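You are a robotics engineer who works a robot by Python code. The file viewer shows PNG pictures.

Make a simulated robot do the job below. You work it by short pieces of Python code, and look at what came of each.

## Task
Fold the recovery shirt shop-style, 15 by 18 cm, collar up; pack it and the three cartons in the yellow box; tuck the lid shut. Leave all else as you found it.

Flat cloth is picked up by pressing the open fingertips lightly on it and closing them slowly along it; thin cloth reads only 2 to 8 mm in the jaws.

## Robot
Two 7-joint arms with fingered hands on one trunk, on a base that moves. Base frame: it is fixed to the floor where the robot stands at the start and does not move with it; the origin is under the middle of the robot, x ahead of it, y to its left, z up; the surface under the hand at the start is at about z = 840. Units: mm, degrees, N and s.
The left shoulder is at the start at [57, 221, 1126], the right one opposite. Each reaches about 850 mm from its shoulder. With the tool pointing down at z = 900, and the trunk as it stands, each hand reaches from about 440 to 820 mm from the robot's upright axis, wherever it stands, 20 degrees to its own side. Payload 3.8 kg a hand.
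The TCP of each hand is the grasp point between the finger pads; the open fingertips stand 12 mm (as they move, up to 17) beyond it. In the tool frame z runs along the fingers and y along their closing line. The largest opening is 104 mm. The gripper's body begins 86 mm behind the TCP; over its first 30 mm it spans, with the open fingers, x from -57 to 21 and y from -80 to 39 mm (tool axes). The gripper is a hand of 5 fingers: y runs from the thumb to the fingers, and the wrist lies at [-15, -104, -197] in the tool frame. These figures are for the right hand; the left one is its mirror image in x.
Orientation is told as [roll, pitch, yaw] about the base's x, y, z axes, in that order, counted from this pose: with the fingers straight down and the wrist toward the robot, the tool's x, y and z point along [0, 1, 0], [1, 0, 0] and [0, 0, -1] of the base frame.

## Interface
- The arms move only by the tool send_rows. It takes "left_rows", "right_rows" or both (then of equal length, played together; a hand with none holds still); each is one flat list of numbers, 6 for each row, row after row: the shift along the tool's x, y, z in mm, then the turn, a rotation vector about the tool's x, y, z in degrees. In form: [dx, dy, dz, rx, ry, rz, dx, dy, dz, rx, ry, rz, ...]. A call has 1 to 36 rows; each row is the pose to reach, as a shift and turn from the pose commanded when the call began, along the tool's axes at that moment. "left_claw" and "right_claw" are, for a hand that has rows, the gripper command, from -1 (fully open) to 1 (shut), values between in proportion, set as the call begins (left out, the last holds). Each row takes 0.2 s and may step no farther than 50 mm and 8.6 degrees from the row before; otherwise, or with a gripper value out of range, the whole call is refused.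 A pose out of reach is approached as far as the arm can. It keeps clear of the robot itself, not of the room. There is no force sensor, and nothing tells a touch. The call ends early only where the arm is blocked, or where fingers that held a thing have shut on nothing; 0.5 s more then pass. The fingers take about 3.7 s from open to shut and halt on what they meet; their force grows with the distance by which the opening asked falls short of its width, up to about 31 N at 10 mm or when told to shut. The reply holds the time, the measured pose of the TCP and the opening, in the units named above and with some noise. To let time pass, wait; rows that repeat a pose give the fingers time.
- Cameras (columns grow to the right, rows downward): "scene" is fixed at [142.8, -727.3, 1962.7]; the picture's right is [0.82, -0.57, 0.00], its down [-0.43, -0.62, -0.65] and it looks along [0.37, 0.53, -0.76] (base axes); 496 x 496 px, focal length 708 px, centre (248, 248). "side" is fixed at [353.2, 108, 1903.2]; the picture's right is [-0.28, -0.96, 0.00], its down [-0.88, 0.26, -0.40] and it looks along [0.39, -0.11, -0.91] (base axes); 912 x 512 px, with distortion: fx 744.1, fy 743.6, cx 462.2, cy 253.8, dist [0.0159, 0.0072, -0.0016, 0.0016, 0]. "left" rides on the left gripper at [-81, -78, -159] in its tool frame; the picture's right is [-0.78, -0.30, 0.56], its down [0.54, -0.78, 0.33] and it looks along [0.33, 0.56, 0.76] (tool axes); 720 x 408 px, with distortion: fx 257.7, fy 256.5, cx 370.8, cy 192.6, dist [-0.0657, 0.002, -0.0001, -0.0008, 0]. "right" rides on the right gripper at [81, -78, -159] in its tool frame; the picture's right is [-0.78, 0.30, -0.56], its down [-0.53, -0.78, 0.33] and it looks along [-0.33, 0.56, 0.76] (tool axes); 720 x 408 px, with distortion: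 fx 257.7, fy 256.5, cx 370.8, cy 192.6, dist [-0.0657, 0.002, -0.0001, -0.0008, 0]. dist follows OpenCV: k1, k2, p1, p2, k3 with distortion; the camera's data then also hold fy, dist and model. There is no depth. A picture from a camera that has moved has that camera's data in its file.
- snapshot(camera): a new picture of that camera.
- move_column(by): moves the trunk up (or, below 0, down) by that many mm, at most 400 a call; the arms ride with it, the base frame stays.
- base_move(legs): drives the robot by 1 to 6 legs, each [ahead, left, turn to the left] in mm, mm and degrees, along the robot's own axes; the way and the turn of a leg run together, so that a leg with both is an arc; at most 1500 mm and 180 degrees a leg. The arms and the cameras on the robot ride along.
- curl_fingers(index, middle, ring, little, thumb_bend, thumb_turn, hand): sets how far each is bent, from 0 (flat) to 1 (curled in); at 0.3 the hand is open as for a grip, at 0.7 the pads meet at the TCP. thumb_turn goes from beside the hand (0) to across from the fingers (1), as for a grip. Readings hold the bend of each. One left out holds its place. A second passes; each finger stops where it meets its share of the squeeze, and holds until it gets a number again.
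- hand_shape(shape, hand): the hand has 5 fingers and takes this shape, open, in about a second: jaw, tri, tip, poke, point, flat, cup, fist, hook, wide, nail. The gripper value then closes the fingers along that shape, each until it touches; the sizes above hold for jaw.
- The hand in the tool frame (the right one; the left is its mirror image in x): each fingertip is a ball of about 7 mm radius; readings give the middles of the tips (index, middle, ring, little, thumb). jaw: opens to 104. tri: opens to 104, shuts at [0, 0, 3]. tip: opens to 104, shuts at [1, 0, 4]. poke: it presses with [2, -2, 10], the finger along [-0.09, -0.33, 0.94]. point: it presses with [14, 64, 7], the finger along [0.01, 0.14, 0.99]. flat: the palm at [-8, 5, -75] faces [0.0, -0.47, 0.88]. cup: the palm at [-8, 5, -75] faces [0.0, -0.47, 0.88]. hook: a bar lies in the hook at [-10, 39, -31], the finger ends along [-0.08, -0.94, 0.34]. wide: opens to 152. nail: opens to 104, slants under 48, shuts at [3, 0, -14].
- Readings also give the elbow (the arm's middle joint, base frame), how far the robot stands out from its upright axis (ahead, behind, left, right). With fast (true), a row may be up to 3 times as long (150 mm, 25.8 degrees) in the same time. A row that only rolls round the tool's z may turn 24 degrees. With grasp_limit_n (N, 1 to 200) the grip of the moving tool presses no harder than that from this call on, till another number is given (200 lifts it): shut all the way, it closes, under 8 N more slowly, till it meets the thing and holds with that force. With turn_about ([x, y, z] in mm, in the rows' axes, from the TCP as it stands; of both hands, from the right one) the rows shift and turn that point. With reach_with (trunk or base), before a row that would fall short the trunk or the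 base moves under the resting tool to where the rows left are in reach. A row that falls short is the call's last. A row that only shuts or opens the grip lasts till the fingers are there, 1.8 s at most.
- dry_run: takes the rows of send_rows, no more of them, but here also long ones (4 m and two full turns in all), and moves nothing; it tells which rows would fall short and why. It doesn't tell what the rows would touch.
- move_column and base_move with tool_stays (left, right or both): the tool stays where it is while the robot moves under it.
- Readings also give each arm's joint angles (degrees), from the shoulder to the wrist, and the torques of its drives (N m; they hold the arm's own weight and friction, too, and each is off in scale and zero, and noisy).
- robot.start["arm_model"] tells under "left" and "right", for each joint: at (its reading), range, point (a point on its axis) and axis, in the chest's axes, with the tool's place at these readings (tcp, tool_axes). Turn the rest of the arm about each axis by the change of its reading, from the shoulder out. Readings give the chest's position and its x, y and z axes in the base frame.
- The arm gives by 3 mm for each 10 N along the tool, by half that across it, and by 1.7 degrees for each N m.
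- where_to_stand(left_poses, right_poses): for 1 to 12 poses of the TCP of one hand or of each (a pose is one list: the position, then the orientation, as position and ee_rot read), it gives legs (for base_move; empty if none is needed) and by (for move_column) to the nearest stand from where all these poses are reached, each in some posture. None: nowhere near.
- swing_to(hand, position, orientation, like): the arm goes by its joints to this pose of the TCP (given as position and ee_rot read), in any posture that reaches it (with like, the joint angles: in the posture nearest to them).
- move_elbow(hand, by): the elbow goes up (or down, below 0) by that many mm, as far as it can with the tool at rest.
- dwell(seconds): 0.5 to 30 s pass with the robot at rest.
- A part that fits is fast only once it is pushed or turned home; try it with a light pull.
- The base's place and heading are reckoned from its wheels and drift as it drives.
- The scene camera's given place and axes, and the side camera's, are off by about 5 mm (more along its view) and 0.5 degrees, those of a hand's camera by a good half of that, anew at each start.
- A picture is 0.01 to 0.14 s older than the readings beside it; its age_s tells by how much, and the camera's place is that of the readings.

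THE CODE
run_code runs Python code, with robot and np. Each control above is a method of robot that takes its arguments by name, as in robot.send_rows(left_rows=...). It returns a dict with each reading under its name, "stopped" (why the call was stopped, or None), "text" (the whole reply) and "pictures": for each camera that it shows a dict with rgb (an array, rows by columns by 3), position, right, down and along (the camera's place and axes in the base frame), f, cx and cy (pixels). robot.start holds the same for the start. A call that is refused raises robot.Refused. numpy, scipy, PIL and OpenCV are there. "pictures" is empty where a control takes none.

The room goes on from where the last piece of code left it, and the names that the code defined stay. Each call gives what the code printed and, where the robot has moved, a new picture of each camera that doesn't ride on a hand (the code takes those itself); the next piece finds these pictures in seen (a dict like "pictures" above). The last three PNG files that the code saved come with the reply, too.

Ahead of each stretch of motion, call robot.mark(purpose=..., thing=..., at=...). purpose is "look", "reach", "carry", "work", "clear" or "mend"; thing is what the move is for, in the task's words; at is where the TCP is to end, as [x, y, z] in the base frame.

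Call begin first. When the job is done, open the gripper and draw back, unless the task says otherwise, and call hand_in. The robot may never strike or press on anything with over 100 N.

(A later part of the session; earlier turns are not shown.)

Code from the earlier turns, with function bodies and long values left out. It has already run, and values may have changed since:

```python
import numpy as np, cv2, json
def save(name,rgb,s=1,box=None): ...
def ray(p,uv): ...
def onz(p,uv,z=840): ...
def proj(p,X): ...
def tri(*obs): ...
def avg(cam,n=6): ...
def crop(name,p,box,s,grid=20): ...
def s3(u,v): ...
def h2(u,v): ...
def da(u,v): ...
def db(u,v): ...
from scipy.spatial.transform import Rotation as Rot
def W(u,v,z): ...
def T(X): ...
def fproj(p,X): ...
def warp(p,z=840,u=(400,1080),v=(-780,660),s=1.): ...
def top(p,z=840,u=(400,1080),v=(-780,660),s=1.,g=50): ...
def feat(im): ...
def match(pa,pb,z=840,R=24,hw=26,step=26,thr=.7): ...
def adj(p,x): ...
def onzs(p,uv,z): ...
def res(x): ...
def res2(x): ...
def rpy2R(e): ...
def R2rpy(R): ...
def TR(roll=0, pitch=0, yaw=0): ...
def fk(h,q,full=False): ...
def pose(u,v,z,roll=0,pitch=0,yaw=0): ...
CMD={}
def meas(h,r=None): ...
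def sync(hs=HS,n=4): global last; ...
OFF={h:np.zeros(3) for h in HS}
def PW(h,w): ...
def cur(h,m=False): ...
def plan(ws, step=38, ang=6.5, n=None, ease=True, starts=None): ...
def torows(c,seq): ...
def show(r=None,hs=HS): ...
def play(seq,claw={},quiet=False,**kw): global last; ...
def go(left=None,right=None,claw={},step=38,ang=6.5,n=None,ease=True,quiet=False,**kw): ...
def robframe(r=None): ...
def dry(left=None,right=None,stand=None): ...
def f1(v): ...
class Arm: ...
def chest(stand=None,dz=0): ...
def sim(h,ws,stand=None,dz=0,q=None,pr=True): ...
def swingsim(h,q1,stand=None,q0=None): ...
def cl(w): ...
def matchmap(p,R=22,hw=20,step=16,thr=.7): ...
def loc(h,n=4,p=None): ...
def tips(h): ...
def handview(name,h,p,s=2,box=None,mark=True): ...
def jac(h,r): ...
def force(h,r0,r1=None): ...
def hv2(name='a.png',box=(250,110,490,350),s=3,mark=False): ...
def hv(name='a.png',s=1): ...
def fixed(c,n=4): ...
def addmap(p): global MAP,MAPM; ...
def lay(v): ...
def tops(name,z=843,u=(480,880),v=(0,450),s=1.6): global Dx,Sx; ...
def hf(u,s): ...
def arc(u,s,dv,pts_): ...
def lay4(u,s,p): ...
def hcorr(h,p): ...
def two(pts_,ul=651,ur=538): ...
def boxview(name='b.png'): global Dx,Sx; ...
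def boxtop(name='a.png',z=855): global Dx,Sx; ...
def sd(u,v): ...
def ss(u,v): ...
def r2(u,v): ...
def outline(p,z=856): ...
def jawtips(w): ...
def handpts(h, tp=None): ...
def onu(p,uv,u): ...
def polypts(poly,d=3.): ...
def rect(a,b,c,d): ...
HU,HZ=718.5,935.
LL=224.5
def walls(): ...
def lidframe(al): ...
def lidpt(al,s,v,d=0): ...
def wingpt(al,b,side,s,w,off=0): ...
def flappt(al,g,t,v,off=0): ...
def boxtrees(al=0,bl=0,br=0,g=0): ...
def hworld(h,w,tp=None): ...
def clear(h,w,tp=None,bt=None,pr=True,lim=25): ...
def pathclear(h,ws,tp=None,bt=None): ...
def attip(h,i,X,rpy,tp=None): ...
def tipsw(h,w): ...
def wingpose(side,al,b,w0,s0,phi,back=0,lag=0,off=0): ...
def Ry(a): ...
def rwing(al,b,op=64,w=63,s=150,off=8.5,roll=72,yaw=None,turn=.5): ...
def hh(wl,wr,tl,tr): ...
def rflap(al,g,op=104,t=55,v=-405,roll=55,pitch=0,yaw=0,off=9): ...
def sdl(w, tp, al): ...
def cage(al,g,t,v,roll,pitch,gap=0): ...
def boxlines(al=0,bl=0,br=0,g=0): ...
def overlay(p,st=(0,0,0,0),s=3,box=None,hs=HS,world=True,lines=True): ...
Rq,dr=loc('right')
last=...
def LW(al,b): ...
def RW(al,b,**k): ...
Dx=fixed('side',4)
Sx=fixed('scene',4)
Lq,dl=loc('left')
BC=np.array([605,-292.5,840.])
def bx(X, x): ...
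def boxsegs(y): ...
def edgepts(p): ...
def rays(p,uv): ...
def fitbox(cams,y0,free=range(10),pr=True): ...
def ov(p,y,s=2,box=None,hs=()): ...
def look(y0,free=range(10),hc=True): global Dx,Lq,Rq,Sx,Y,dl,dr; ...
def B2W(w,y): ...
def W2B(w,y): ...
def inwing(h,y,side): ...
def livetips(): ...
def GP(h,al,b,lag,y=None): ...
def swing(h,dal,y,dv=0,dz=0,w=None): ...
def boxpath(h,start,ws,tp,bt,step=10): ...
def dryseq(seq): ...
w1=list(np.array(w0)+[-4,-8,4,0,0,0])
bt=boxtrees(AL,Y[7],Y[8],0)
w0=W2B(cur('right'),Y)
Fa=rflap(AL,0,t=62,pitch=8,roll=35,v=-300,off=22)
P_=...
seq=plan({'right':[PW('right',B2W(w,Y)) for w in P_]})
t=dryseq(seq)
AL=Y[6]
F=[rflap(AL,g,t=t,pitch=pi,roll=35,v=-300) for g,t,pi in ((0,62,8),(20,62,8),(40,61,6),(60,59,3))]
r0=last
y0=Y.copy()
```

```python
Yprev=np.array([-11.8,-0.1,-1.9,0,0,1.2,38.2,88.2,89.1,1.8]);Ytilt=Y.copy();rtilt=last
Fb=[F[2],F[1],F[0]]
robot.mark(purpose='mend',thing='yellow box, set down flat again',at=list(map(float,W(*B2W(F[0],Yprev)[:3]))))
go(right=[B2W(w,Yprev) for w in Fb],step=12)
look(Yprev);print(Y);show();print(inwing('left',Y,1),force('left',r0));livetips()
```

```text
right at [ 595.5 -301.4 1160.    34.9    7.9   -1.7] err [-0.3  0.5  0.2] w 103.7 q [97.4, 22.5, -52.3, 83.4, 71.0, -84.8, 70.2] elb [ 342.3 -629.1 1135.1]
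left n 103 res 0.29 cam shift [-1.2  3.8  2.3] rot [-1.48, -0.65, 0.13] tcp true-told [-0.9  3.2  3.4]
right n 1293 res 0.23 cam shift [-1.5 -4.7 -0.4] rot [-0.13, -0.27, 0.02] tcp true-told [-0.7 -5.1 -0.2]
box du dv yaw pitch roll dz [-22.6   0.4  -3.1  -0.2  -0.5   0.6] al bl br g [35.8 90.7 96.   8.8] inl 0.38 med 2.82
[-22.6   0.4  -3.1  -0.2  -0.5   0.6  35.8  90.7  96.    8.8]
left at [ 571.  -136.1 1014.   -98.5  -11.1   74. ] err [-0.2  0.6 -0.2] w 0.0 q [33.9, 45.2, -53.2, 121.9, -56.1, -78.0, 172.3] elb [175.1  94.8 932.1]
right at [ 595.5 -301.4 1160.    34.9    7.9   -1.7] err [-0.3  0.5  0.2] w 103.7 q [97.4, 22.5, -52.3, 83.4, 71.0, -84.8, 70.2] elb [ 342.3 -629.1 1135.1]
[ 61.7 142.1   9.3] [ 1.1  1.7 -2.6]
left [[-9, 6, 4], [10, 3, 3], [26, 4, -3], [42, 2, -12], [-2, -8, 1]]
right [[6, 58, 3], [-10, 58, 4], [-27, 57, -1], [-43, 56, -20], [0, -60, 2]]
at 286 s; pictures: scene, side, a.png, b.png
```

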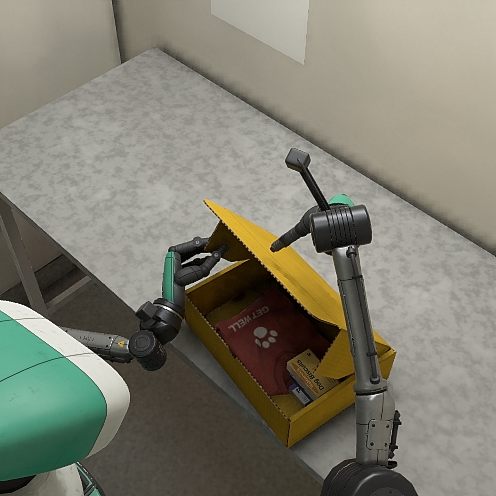

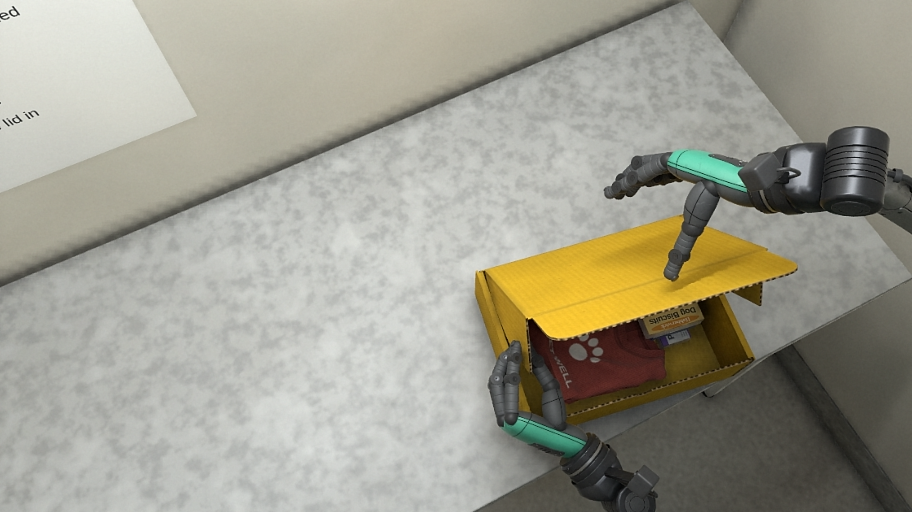

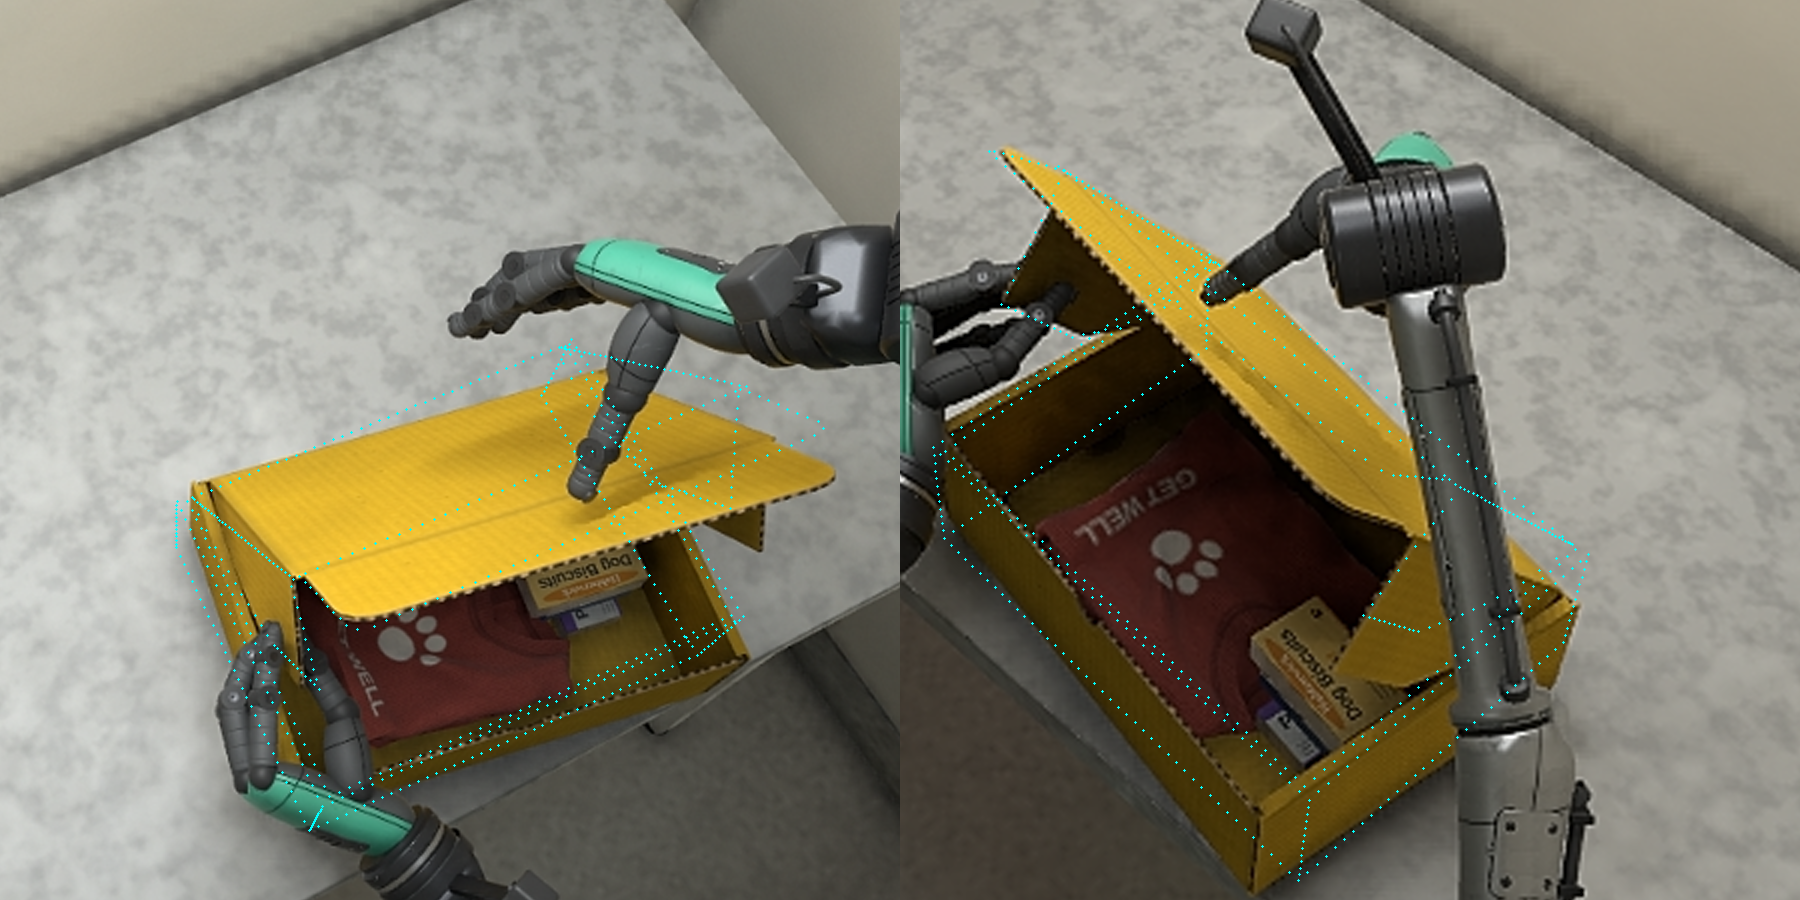

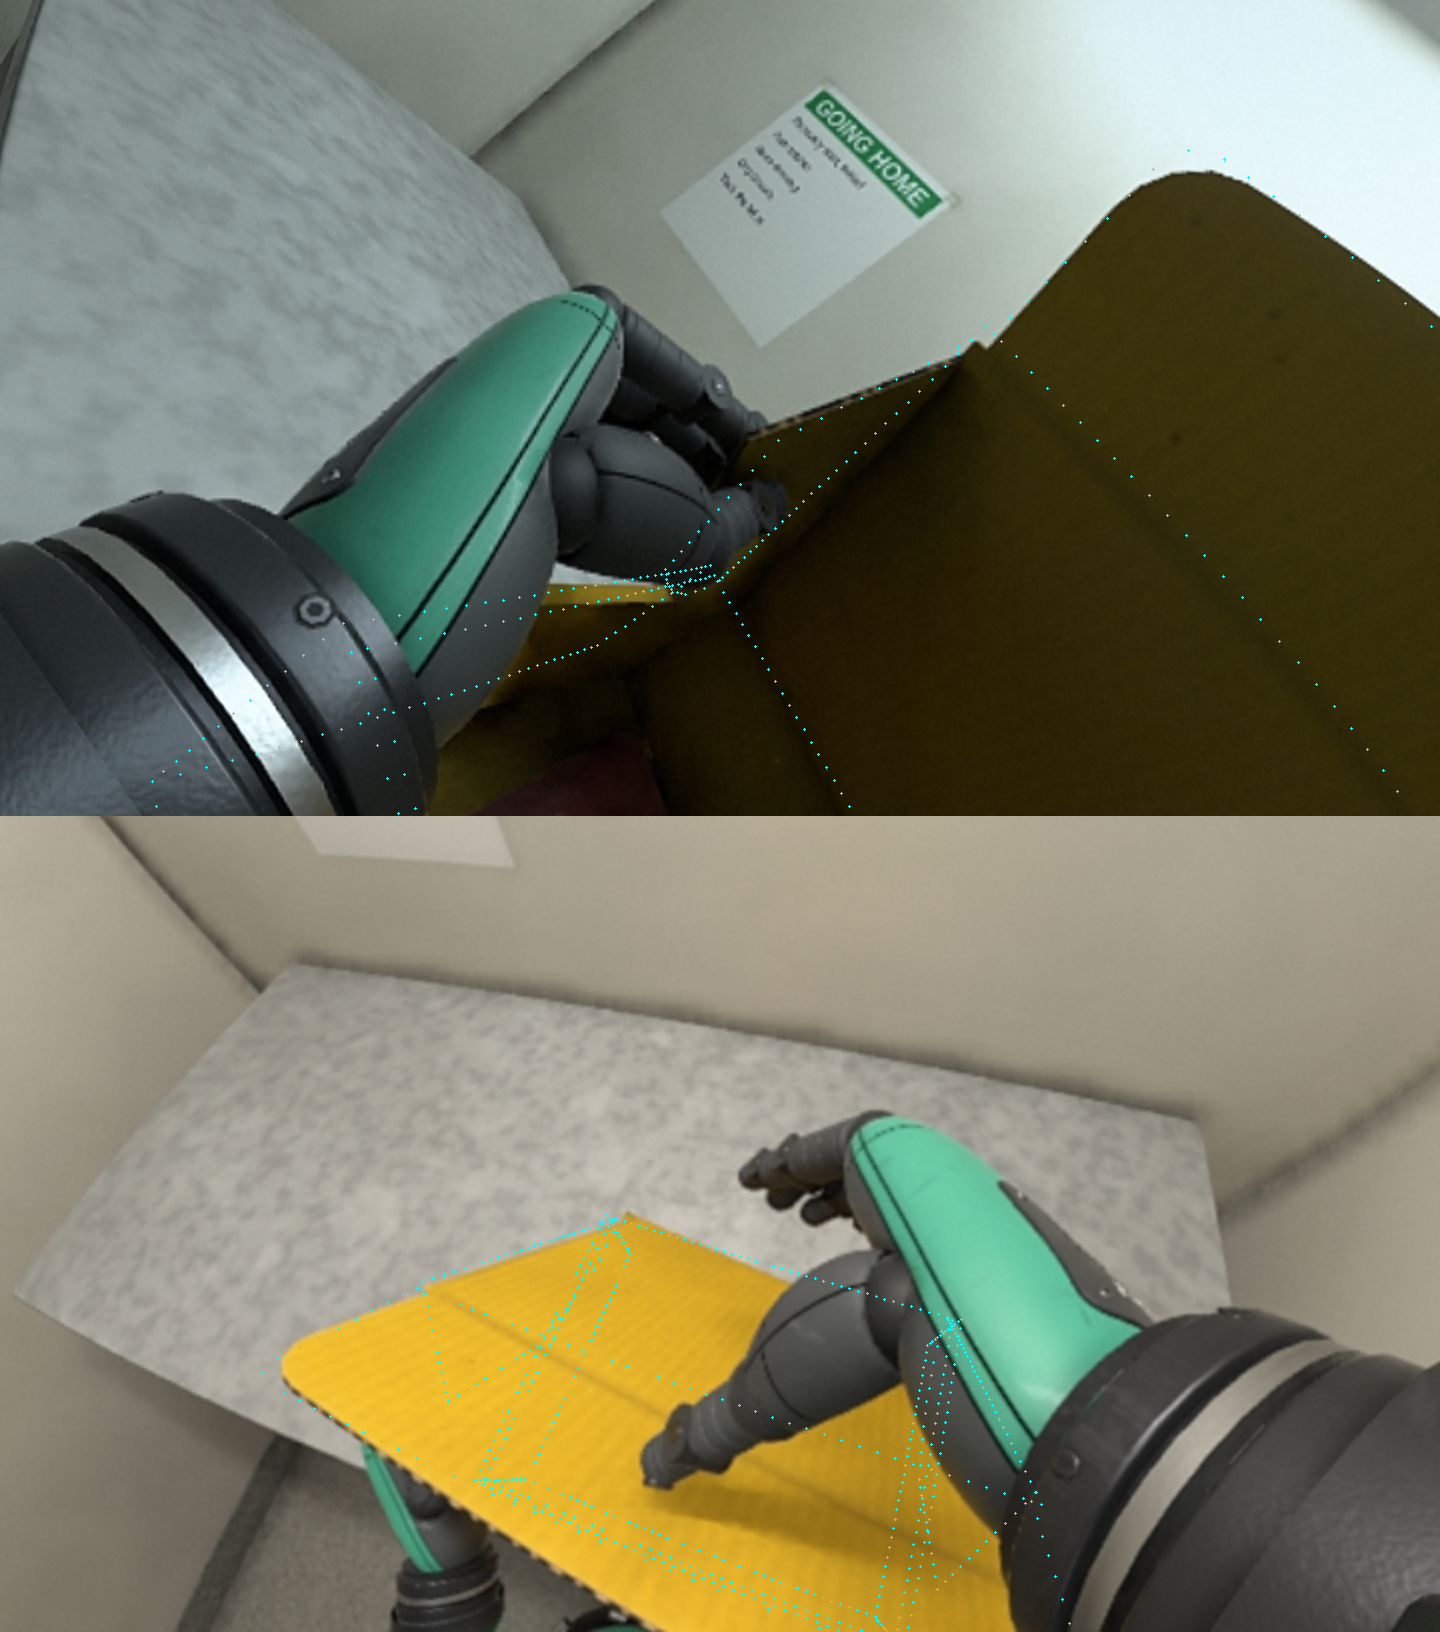

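```python
print(BC)
Y=fitbox([Dx,Sx],np.array([-35,-8,-12,0,0,0.5,38,88,89,1.]),range(10))
Y=fitbox([Dx,Sx,Lq,Rq],Y,range(10))
save('a.png',np.hstack([ov(Dx,Y,2,(380,30,830,480)),ov(Sx,Y,3,(170,150,470,450))]))
save('b.png',np.vstack([ov(Lq,Y,2),ov(Rq,Y,2)]))
print(Y,inwing('left',Y,1))
print([np.round(bx([u,v,840],Y)) for u in (490,720) for v in (-135,-450)])
```

```text
[ 605.  -292.5  840. ]
box du dv yaw pitch roll dz [-31.9  -0.6  -9.5  -0.1   0.2   1.3] al bl br g [38.1 89.7 89.6  3.6] inl 0.83 med 0.51
box du dv yaw pitch roll dz [-32.   -0.9  -9.6  -0.1  -0.    1.6] al bl br g [38.2 90.  89.2  2.8] inl 0.77 med 0.61
[-32.   -0.9  -9.6  -0.1  -0.    1.6  38.2  90.   89.2   2.8] [ 62.5 149.7   8.2]
[array([ 486., -119.,  841.]), array([ 433., -429.,  841.]), array([ 713., -157.,  842.]), array([ 660., -468.,  842.])]
at 286 s; pictures: a.png, b.png
```

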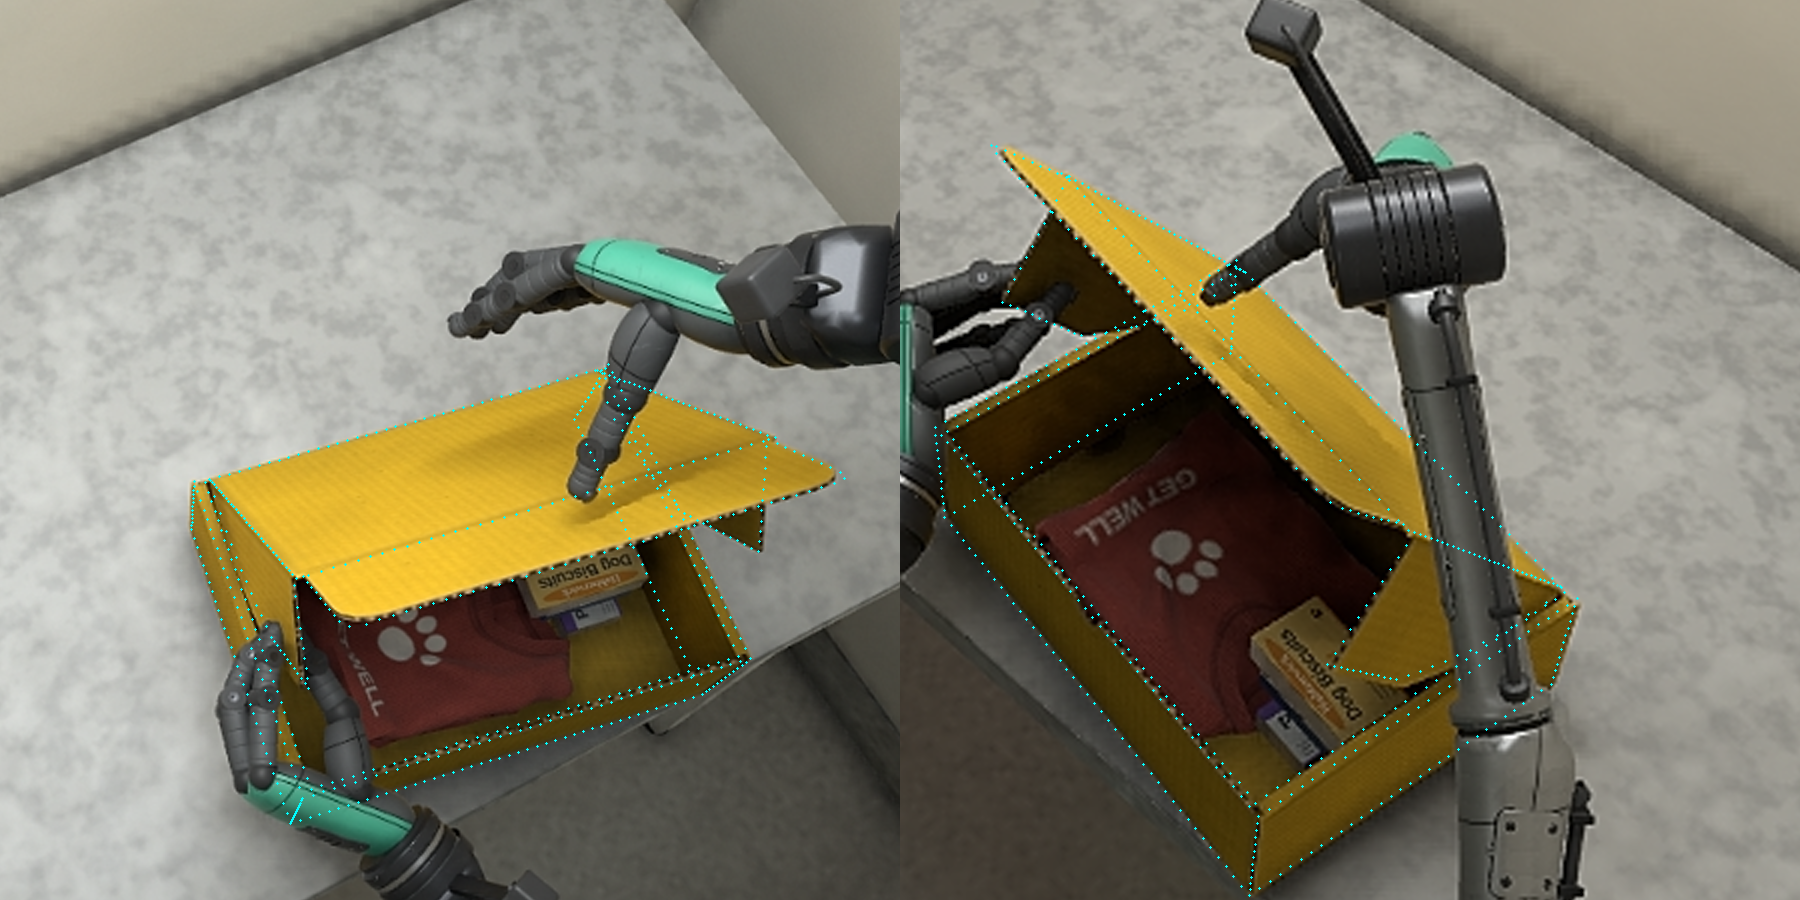

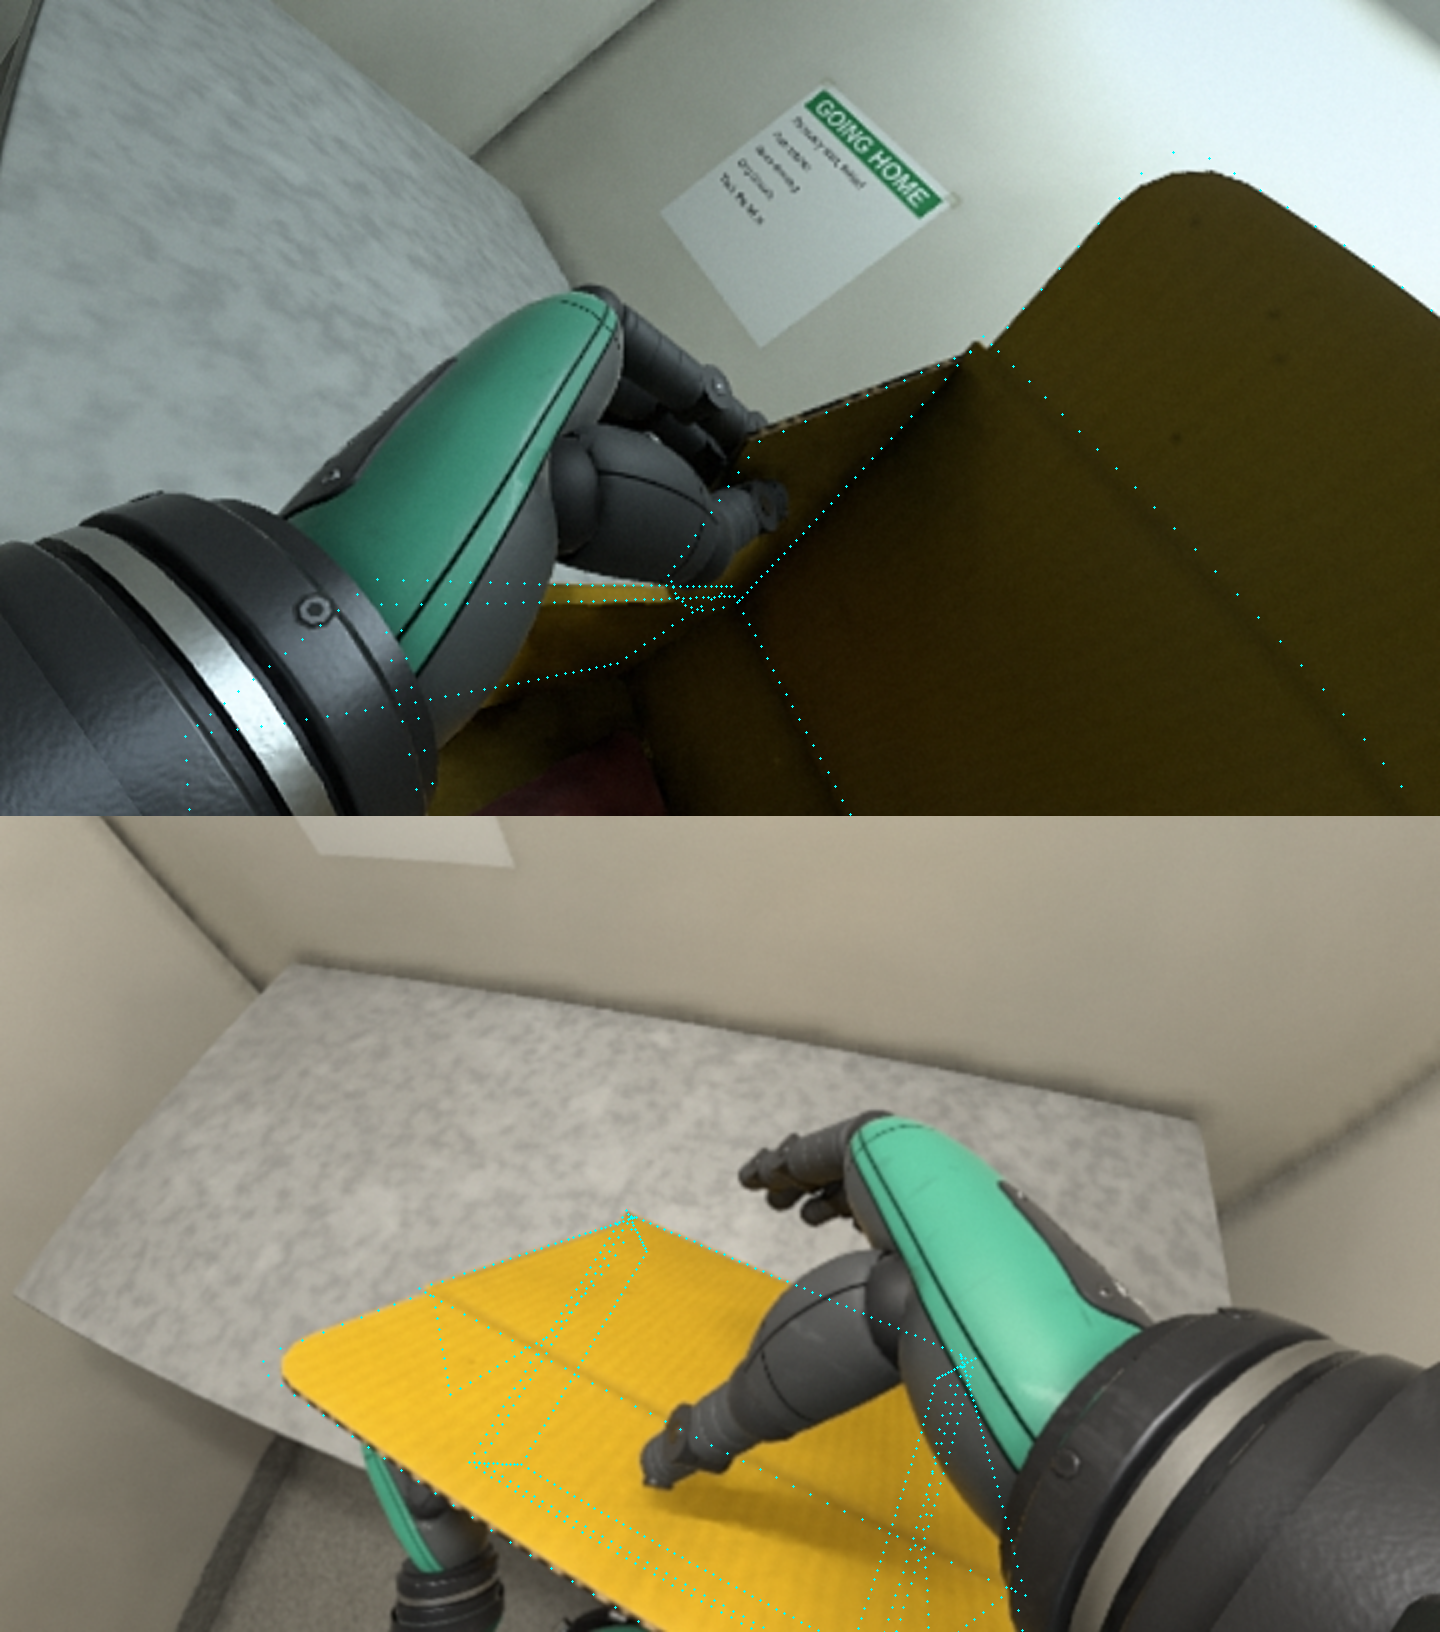

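```python
OFF['left']=-dl;OFF['right']=-dr
AL=Y[6]
RS=np.array([[0,0,1],[0,1,0],[-1,0,0.]])
def lor(psi,yh,rho): return Rot.from_euler('ZYX',[yh,-psi,rho],degrees=True).as_matrix()@RS
def lang(w): 
    a=Rot.from_matrix(rpy2R(w[3:])@RS.T).as_euler('ZYX',degrees=True);return np.round([-a[1],a[0],a[2]],1)
wl0=W2B(cur('left'),Y);print(np.round(wl0,1),lang(wl0))
def anvil(al,s,v,psi,yh,rho,op,gap=0):
    R=lor(psi,yh,rho);tp=jawtips(op)*[-1,1,1]
    X=lidpt(al,np.array(float(s)),np.array(float(v)),np.array(8.5+gap))
    return list(X-R@tp[0])+list(R2rpy(R))
BTG={g:boxtrees(AL,90,89,g) for g in (0,60,70,80,90,100)}
e_,n_=lidframe(AL)
for psi,yh,rho in [(25,-15,10),(35,-15,10),(35,-25,10),(35,-25,30),(35,-25,-10),(35,-10,30),(42,-20,20),(30,-35,20),(35,-10,50)]:
    w=anvil(AL,206,-275,psi,yh,rho,20);tp=jawtips(20)
    c=clear('left',w,tp,BTG[0],False)
    tips=(tp*[-1,1,1])@rpy2R(w[3:]).T+w[:3]-[HU,0,HZ]
    print((psi,yh,rho),'walls',c['walls'],'wing',c['wingL'][0],'lid',c['lid'],'tips d',np.round(tips@n_-8.5),'s',np.round(tips@e_),'flap',[clear('left',w,tp,BTG[g],False)['flap'][0] for g in (70,80,90,100)])
    sim('left',[B2W(w,Y)])
```

```text
[ 577.  -138.5 1014.5  -98.6  -11.1   83.5] [ 8.4 -8.1 11.3]
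(25, -15, 10) walls (38.0, 'flange') wing 80.8 lid (0.1, 'f0') tips d [ 0.  3. 10. 24. 10.] s [206. 189. 174. 162. 200.] flap [10.0, -0.8, -10.0, -14.1]
[ 549 -287 1082 -115   -9   70] e0 m0(j7) [ 25   9 -46 111 -88 -62 172] elb [165 -72 851] wr [ 359 -313  965]
(35, -15, 10) walls (12.4, 'flange') wing 82.0 lid (0.1, 'f0') tips d [ 0.  0.  5. 17.  8.] s [206. 189. 173. 158. 200.] flap [11.9, 10.5, -0.6, -9.3]
[ 551 -288 1082 -125   -8   71] e64 m0(j7) [ 35  14 -55 104 -90 -74 172] elb [207 -49 873] wr [ 380 -322  938]
(35, -25, 10) walls (16.1, 'flange') wing 80.1 lid (0.1, 'f0') tips d [ 0.  0.  4. 16. 13.] s [206. 189. 173. 158. 203.] flap [11.9, 11.2, 1.5, -10.7]
[ 548 -287 1082 -125   -8   61] e89 m0(j7) [ 31  18 -51 109 -90 -62 172] elb [187 -28 868] wr [ 375 -289  938]
(35, -25, 30) walls (-12.7, 'flange') wing 71.4 lid (-1.6, 'f1') tips d [ 0. -2.  0. 10. 12.] s [206. 190. 174. 160. 191.] flap [11.2, 5.6, -1.2, -9.8]
[ 553 -285 1078 -129  -24   74] e70 m0(j7) [ 47  25 -68 100 -92 -79 172] elb [243   3 914] wr [ 404 -285  908]
(35, -25, -10) walls (43.4, 'flange') wing 81.4 lid (0.1, 'f0') tips d [ 0.  2.  8. 22. 12.] s [206. 191. 175. 162. 215.] flap [6.7, -2.9, -14.2, -8.7]
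[ 544 -287 1087 -125    8   50] e68 m0(j7) [  9  -5 -31 117 -89 -32 172] elb [  90 -135  837] wr [ 351 -282  973]
(35, -10, 30) walls (-19.4, 'flange') wing 73.6 lid (-0.4, 'f1') tips d [ 0. -1.  3. 15.  6.] s [206. 190. 176. 163. 186.] flap [8.9, 2.0, -5.5, -8.5]
[ 556 -286 1078 -129  -24   89] e22 m0(j7) [ 46  16 -66  93 -95 -88 172] elb [249 -39 904] wr [ 412 -325  908]
(42, -20, 20) walls (-19.3, 'flange') wing 79.0 lid (-2.4, 'f1') tips d [ 0. -2. -1.  9.  8.] s [206. 189. 173. 157. 195.] flap [11.9, 11.2, 5.9, -5.0]
[ 553 -287 1081 -134  -15   74] e100 m0(j7) [ 47  19 -67  95 -92 -84 172] elb [248 -25 908] wr [ 409 -312  907]
(30, -35, 20) walls (15.3, 'flange') wing 68.7 lid (0.1, 'f0') tips d [ 0.  1.  4. 15. 18.] s [206. 189. 173. 158. 201.] flap [11.9, 8.9, -2.4, -12.7]
[ 548 -285 1080 -122  -17   56] e89 m0(j7) [ 31  26 -50 112 -90 -54 172] elb [185  11 880] wr [ 379 -249  934]
(35, -10, 50) walls (-34.7, 'flange') wing 63.3 lid (-1.2, 'f1') tips d [ 0. -1.  1. 12.  5.] s [206. 194. 183. 173. 177.] flap [3.4, -3.9, -9.4, -9.3]
[ 560 -281 1076 -137  -39  105] e0 m4(j7) [  51   20  -70   88 -102  -90  168] elb [262 -24 920] wr [ 438 -300  886]
at 286 s; pictures: none, as the robot has not moved
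```

```python
def gmax(w,tp):
    X,r,N_=hworld('left',w,tp);Z=X-[HU,0,HZ];s=Z@e_-LL;d=Z@n_
    for g in range(30,125,2):
        a=np.radians(g);t=s*np.cos(a)+d*np.sin(a);o=-s*np.sin(a)+d*np.cos(a)
        dist=np.hypot(o,np.maximum(0,np.maximum(t-77,-t)))-r-1.5
        if dist.min()<0: return g
    return 125
res=[]
for psi in (5,15,22,28,34):
  for yh in (-30,-15,0,12):
    for rho in (-5,10,25,45,70):
        w=anvil(AL,205,-290,psi,yh,rho,20);tp=jawtips(20)
        c=clear('left',w,tp,BTG[0],False)
        if c['walls'][0]<9: continue
        seq=plan({'left':[PW('left',B2W(w,Y))]})
        t=dryseq(seq)
        res.append((gmax(w,tp),psi,yh,rho,c['walls'][0],c['lid'],'OK' if 'every row' in t else t[30:130]))
for r_ in sorted(res,reverse=True)[:32]: print(r_)
```

```text
(92, 34, -30, 10, 18.6, (0.1, 'f0'), 'w 4, 5, 6, 7 (row 4: joint 7 at its end (1 is at the shoulder); short by 23.0 mm and 5.0 degrees; an')
(90, 34, -15, 10, 14.0, (0.1, 'f0'), 'w 4, 5, 6, 7 (row 4: joint 7 at its end (1 is at the shoulder); short by 25.0 mm and 4.0 degrees; an')
(88, 34, 0, -5, 26.9, (0.1, 'f0'), 'w 5, 6, 7 (row 5: joint 7 at its end (1 is at the shoulder); short by 34.0 mm and 7.0 degrees; the l')
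(88, 28, -30, 10, 32.6, (0.1, 'f0'), 'w 5, 6, 7 (row 5: joint 7 at its end (1 is at the shoulder); short by 20.0 mm and 3.0 degrees; anoth')
(86, 28, 12, -5, 26.8, (-5.0, 'thumb'), 'w 6, 7 (row 6: joint 7 at its end (1 is at the shoulder); short by 23.0 mm and 4.0 degrees; the last')
(86, 28, -30, 25, 12.2, (0.1, 'f0'), 'w 4, 5, 6, 7 (row 4: joint 7 at its end (1 is at the shoulder); short by 18.0 mm and 3.0 degrees; an')
(84, 34, -15, -5, 35.6, (0.1, 'f0'), 'w 4, 5, 6, 7 (row 4: joint 7 at its end (1 is at the shoulder); short by 12.0 mm and 2.0 degrees; an')
(84, 28, 0, 10, 20.2, (0.1, 'f0'), 'OK')
(84, 28, -15, 10, 29.4, (0.1, 'f0'), 'w 5, 6, 7 (row 5: joint 7 at its end (1 is at the shoulder); short by 6.0 mm and 1.0 degrees; anothe')
(82, 34, -30, -5, 38.8, (0.1, 'f0'), 'w 6, 7, 8 (row 6: joint 7 at its end (1 is at the shoulder); short by 29.0 mm and 6.0 degrees; anoth')
(82, 28, 0, -5, 43.2, (0.1, 'f0'), 'w 6, 7 (row 6: joint 7 at its end (1 is at the shoulder); short by 24.0 mm and 3.0 degrees; another ')
(82, 28, -15, 25, 9.1, (0.1, 'f0'), 'w 6, 7 (row 6: joint 7 at its end (1 is at the shoulder); short by 9.0 mm and 1.0 degrees; another p')
(80, 28, -15, -5, 49.6, (0.1, 'f0'), 'w 6, 7 (row 6: joint 7 at its end (1 is at the shoulder); short by 17.0 mm and 3.0 degrees; another ')
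(80, 22, -30, 25, 27.7, (0.1, 'f0'), 'w 6, 7 (row 6: joint 7 at its end (1 is at the shoulder); short by 13.0 mm and 2.0 degrees; another ')
(80, 22, -30, 10, 46.7, (0.1, 'f0'), 'OK')
(78, 28, -30, -5, 52.7, (0.1, 'f0'), 'OK')
(78, 22, 12, -5, 47.1, (-4.8, 'thumb'), 'OK')
(78, 22, -15, 10, 44.3, (0.1, 'f0'), 'OK')
(76, 22, 12, 10, 19.1, (-1.9, 'thumb'), 'OK')
(76, 22, 0, 10, 37.2, (0.1, 'f0'), 'OK')
(76, 22, 0, -5, 58.3, (0.1, 'f0'), 'OK')
(76, 22, -15, 25, 25.3, (0.1, 'f0'), 'OK')
(74, 22, -15, -5, 63.5, (0.1, 'f0'), 'OK')
(74, 15, -30, 10, 62.1, (0.1, 'f0'), 'OK')
(72, 22, 0, 25, 17.0, (0.1, 'f0'), 'OK')
(72, 22, -30, -5, 63.8, (0.1, 'f0'), 'OK')
(72, 15, -30, 25, 44.7, (0.1, 'f0'), 'OK')
(70, 15, 12, 10, 43.0, (-0.5, 'thumb'), 'OK')
(70, 15, 12, -5, 70.5, (-4.5, 'thumb'), 'OK')
(70, 15, 0, 10, 56.0, (0.1, 'f0'), 'OK')
(70, 15, 0, -5, 74.7, (0.1, 'f0'), 'OK')
(70, 15, -15, 10, 61.4, (0.1, 'f0'), 'OK')
at 286 s; pictures: scene, side
```

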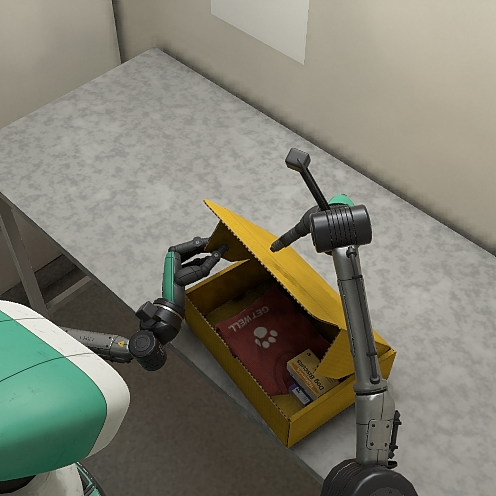

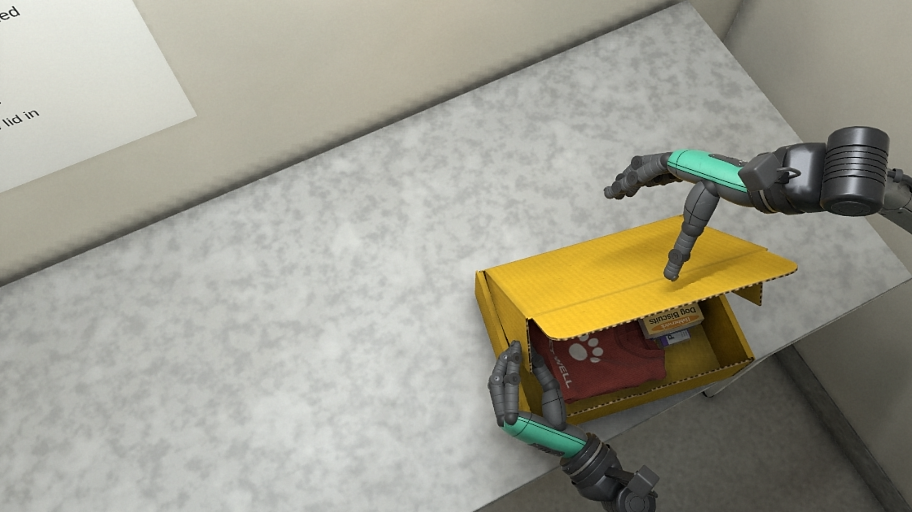

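```python
def lpose(X,psi,yh,rho): return list(X)+list(R2rpy(lor(psi,yh,rho)))
OPL=26
An=anvil(AL,205,-290,26,-3,10,OPL,gap=1)
Ap=anvil(AL,200,-280,24,-4,10,OPL,gap=20)
PL=[lpose([548,-139,1015],8.4,-8,11),lpose([521,-143,1016],9,-8,11),lpose([518,-190,1026],13,-7,11),Ap,An]
print(np.round(PL))
bt=boxtrees(AL,90,89,3)
o=boxpath('left',wl0,PL,jawtips(OPL),bt,step=6)
for w in o[:14]: print(np.round(w[:3]),clear('left',w,jawtips(OPL),bt,False)['wingL'],end='; ')
print();print(gmax(An,jawtips(OPL)))
seq=plan({'left':[PW('left',B2W(w,Y)) for w in PL]},step=26);print(len(seq['left']),dryseq(seq))
F=[rflap(AL,g,t=t,pitch=pi,roll=35,v=-295) for g,t,pi in ((3,62,8),(20,62,8),(40,61,6),(60,59,3),(78,57,0))]
print([hh(An,w,jawtips(OPL),jawtips(104)) for w in F]);print(dry(right=[B2W(w,Y) for w in F])[:120])
print(np.round(W2B(cur('right'),Y)),np.round(F[0]))
sim('left',[B2W(w,Y) for w in PL])
```

```text
[[ 548. -139. 1015.  -99.  -11.   84.]
 [ 521. -143. 1016.  -99.  -11.   84.]
 [ 518. -190. 1026. -103.  -11.   86.]
 [ 572. -299. 1064. -114.   -9.   90.]
 [ 584. -309. 1080. -116.   -9.   91.]]
left 43 {'walls': (11.8, 'palm', 0, [571, -138, 1015]), 'lid': (1.1, 'f0', 42, [584, -309, 1080]), 'wingL': (4.1, 'thumb', 0, [571, -138, 1015]), 'flap': (13.2, 'f0', 42, [584, -309, 1080])}
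[ 571. -138. 1015.] (4.1, 'thumb'); [ 565. -138. 1015.] (4.1, 'thumb'); [ 559. -138. 1015.] (4.1, 'thumb'); [ 553. -139. 1015.] (4.5, 'thumb'); [ 547. -139. 1015.] (5.0, 'thumb'); [ 541. -139. 1015.] (7.1, 'thumb'); [ 533. -140. 1015.] (10.8, 'thumb'); [ 526. -140. 1016.] (15.1, 'thumb'); [ 522. -142. 1016.] (16.5, 'f0'); [ 521. -144. 1016.] (14.5, 'f0'); [ 520. -149. 1017.] (11.3, 'f0'); [ 520. -154. 1018.] (7.8, 'f0'); [ 519. -160. 1019.] (5.1, 'f0'); [ 519. -167. 1020.] (5.0, 'f0'); 
82
12 every row is in reach
[(68, 'f0', 'thumb'), (61, 'f0', 'thumb'), (46, 'thumb', 'f2'), (31, 'f0', 'thumb'), (16, 'f0', 'thumb')]
every row is in reach
right fingertips at the last pose, as now bent (base frame): [[654.0, -177.0, 1099.0], [654.0, -19
[ 629. -297. 1160.   35.    8.    8.] [ 605. -297. 1158.   35.    8.    0.]
[ 542 -132 1015  -99  -11   74] e0 m17(j4) [ -2   2 -15 127 -78 -35 151] elb [ 34 -92 835] wr [ 332 -173  949]
[ 515 -132 1016  -99  -11   74] e0 m12(j4) [ -8   3 -16 132 -81 -35 154] elb [  7 -86 839] wr [ 305 -173  948]
[ 504 -178 1026 -103  -11   76] e0 m10(j7) [  1  14 -32 129 -86 -55 162] elb [ 49 -38 839] wr [ 300 -224  945]
[ 539 -294 1064 -114   -9   80] e0 m3(j7) [ 30   6 -54 105 -91 -79 169] elb [185 -88 859] wr [ 354 -355  951]
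[ 550 -306 1080 -116   -9   82] e0 m2(j7) [ 34   4 -55 100 -91 -80 170] elb [ 205 -102  868] wr [ 370 -371  961]
at 286 s; pictures: scene, side
```

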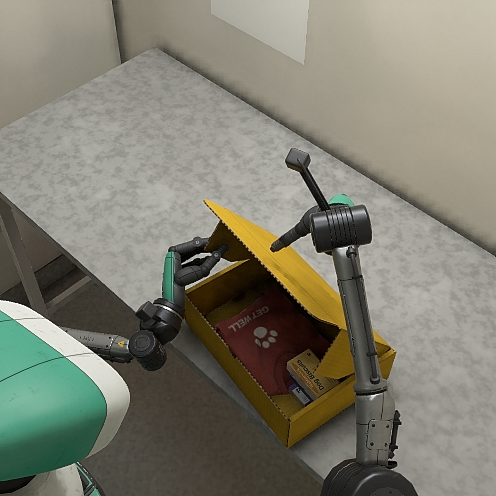

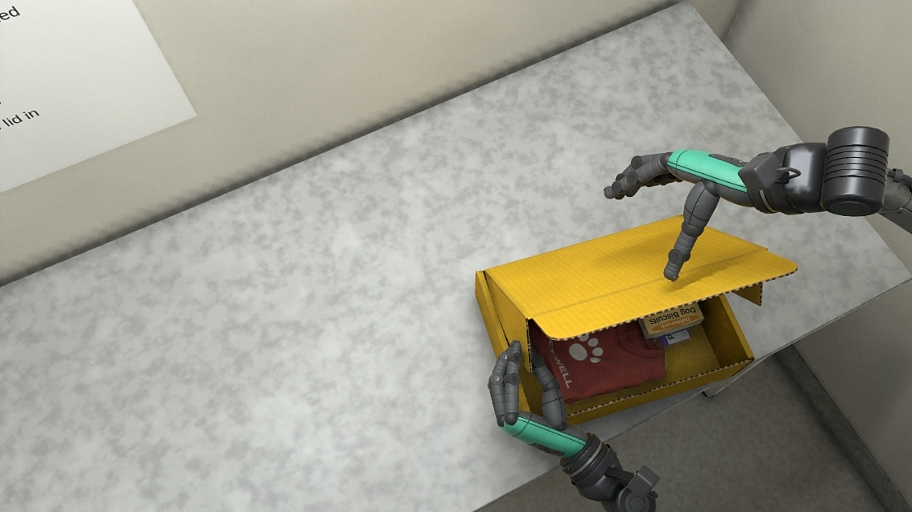

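```python
OPL=30
F0=rflap(AL,3,t=62,pitch=8,roll=35,v=-295,off=11)
robot.mark(purpose='reach',thing='tuck flap of the lid',at=list(map(float,W(*B2W(F0,Y)[:3]))))
seq=plan({'right':[PW('right',B2W(F0,Y))]},n=4);seq['left']=[CMD['left']]*len(seq['right'])
play(seq,claw={'left':cl(OPL)})
look(Y);print(Y,inwing('left',Y,1));livetips()
```

```text
right at [ 573.4 -298.1 1160.1   35.     7.9   -9.4] err [-0.6 -0.3  0.7] w 102.9 q [98.0, 24.5, -54.3, 92.0, 67.4, -87.6, 83.6] elb [ 339.4 -637.9 1138. ]
left at [ 570.8 -136.5 1014.6  -98.7  -11.1   73.9] err [-0.3  0.4  0.2] w 26.1 q [33.9, 45.3, -53.2, 121.8, -56.2, -77.9, 172.6] elb [174.1  95.2 932. ]
left n 104 res 0.31 cam shift [-1.2  3.8  2.7] rot [-1.58, -0.65, 0.14] tcp true-told [-0.8  3.2  3.8]
right n 1309 res 0.22 cam shift [-2.  -4.5  0.1] rot [-0.12, -0.3, 0.01] tcp true-told [-1.1 -4.9  0.3]
box du dv yaw pitch roll dz [-32.6  -1.   -9.7   0.   -0.    1.8] al bl br g [38.9 86.5 88.8  2.4] inl 0.74 med 0.76
[-32.6  -1.   -9.7   0.   -0.    1.8  38.9  86.5  88.8   2.4] [ 60.5 150.7   4.3]
left [[-6, 23, 3], [10, 22, 3], [27, 21, 0], [42, 20, -12], [0, -24, 3]]
right [[6, 57, 3], [-10, 58, 3], [-27, 58, 0], [-42, 56, -20], [0, -60, 1]]
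at 287 s; pictures: scene, side, a.png, b.png
```

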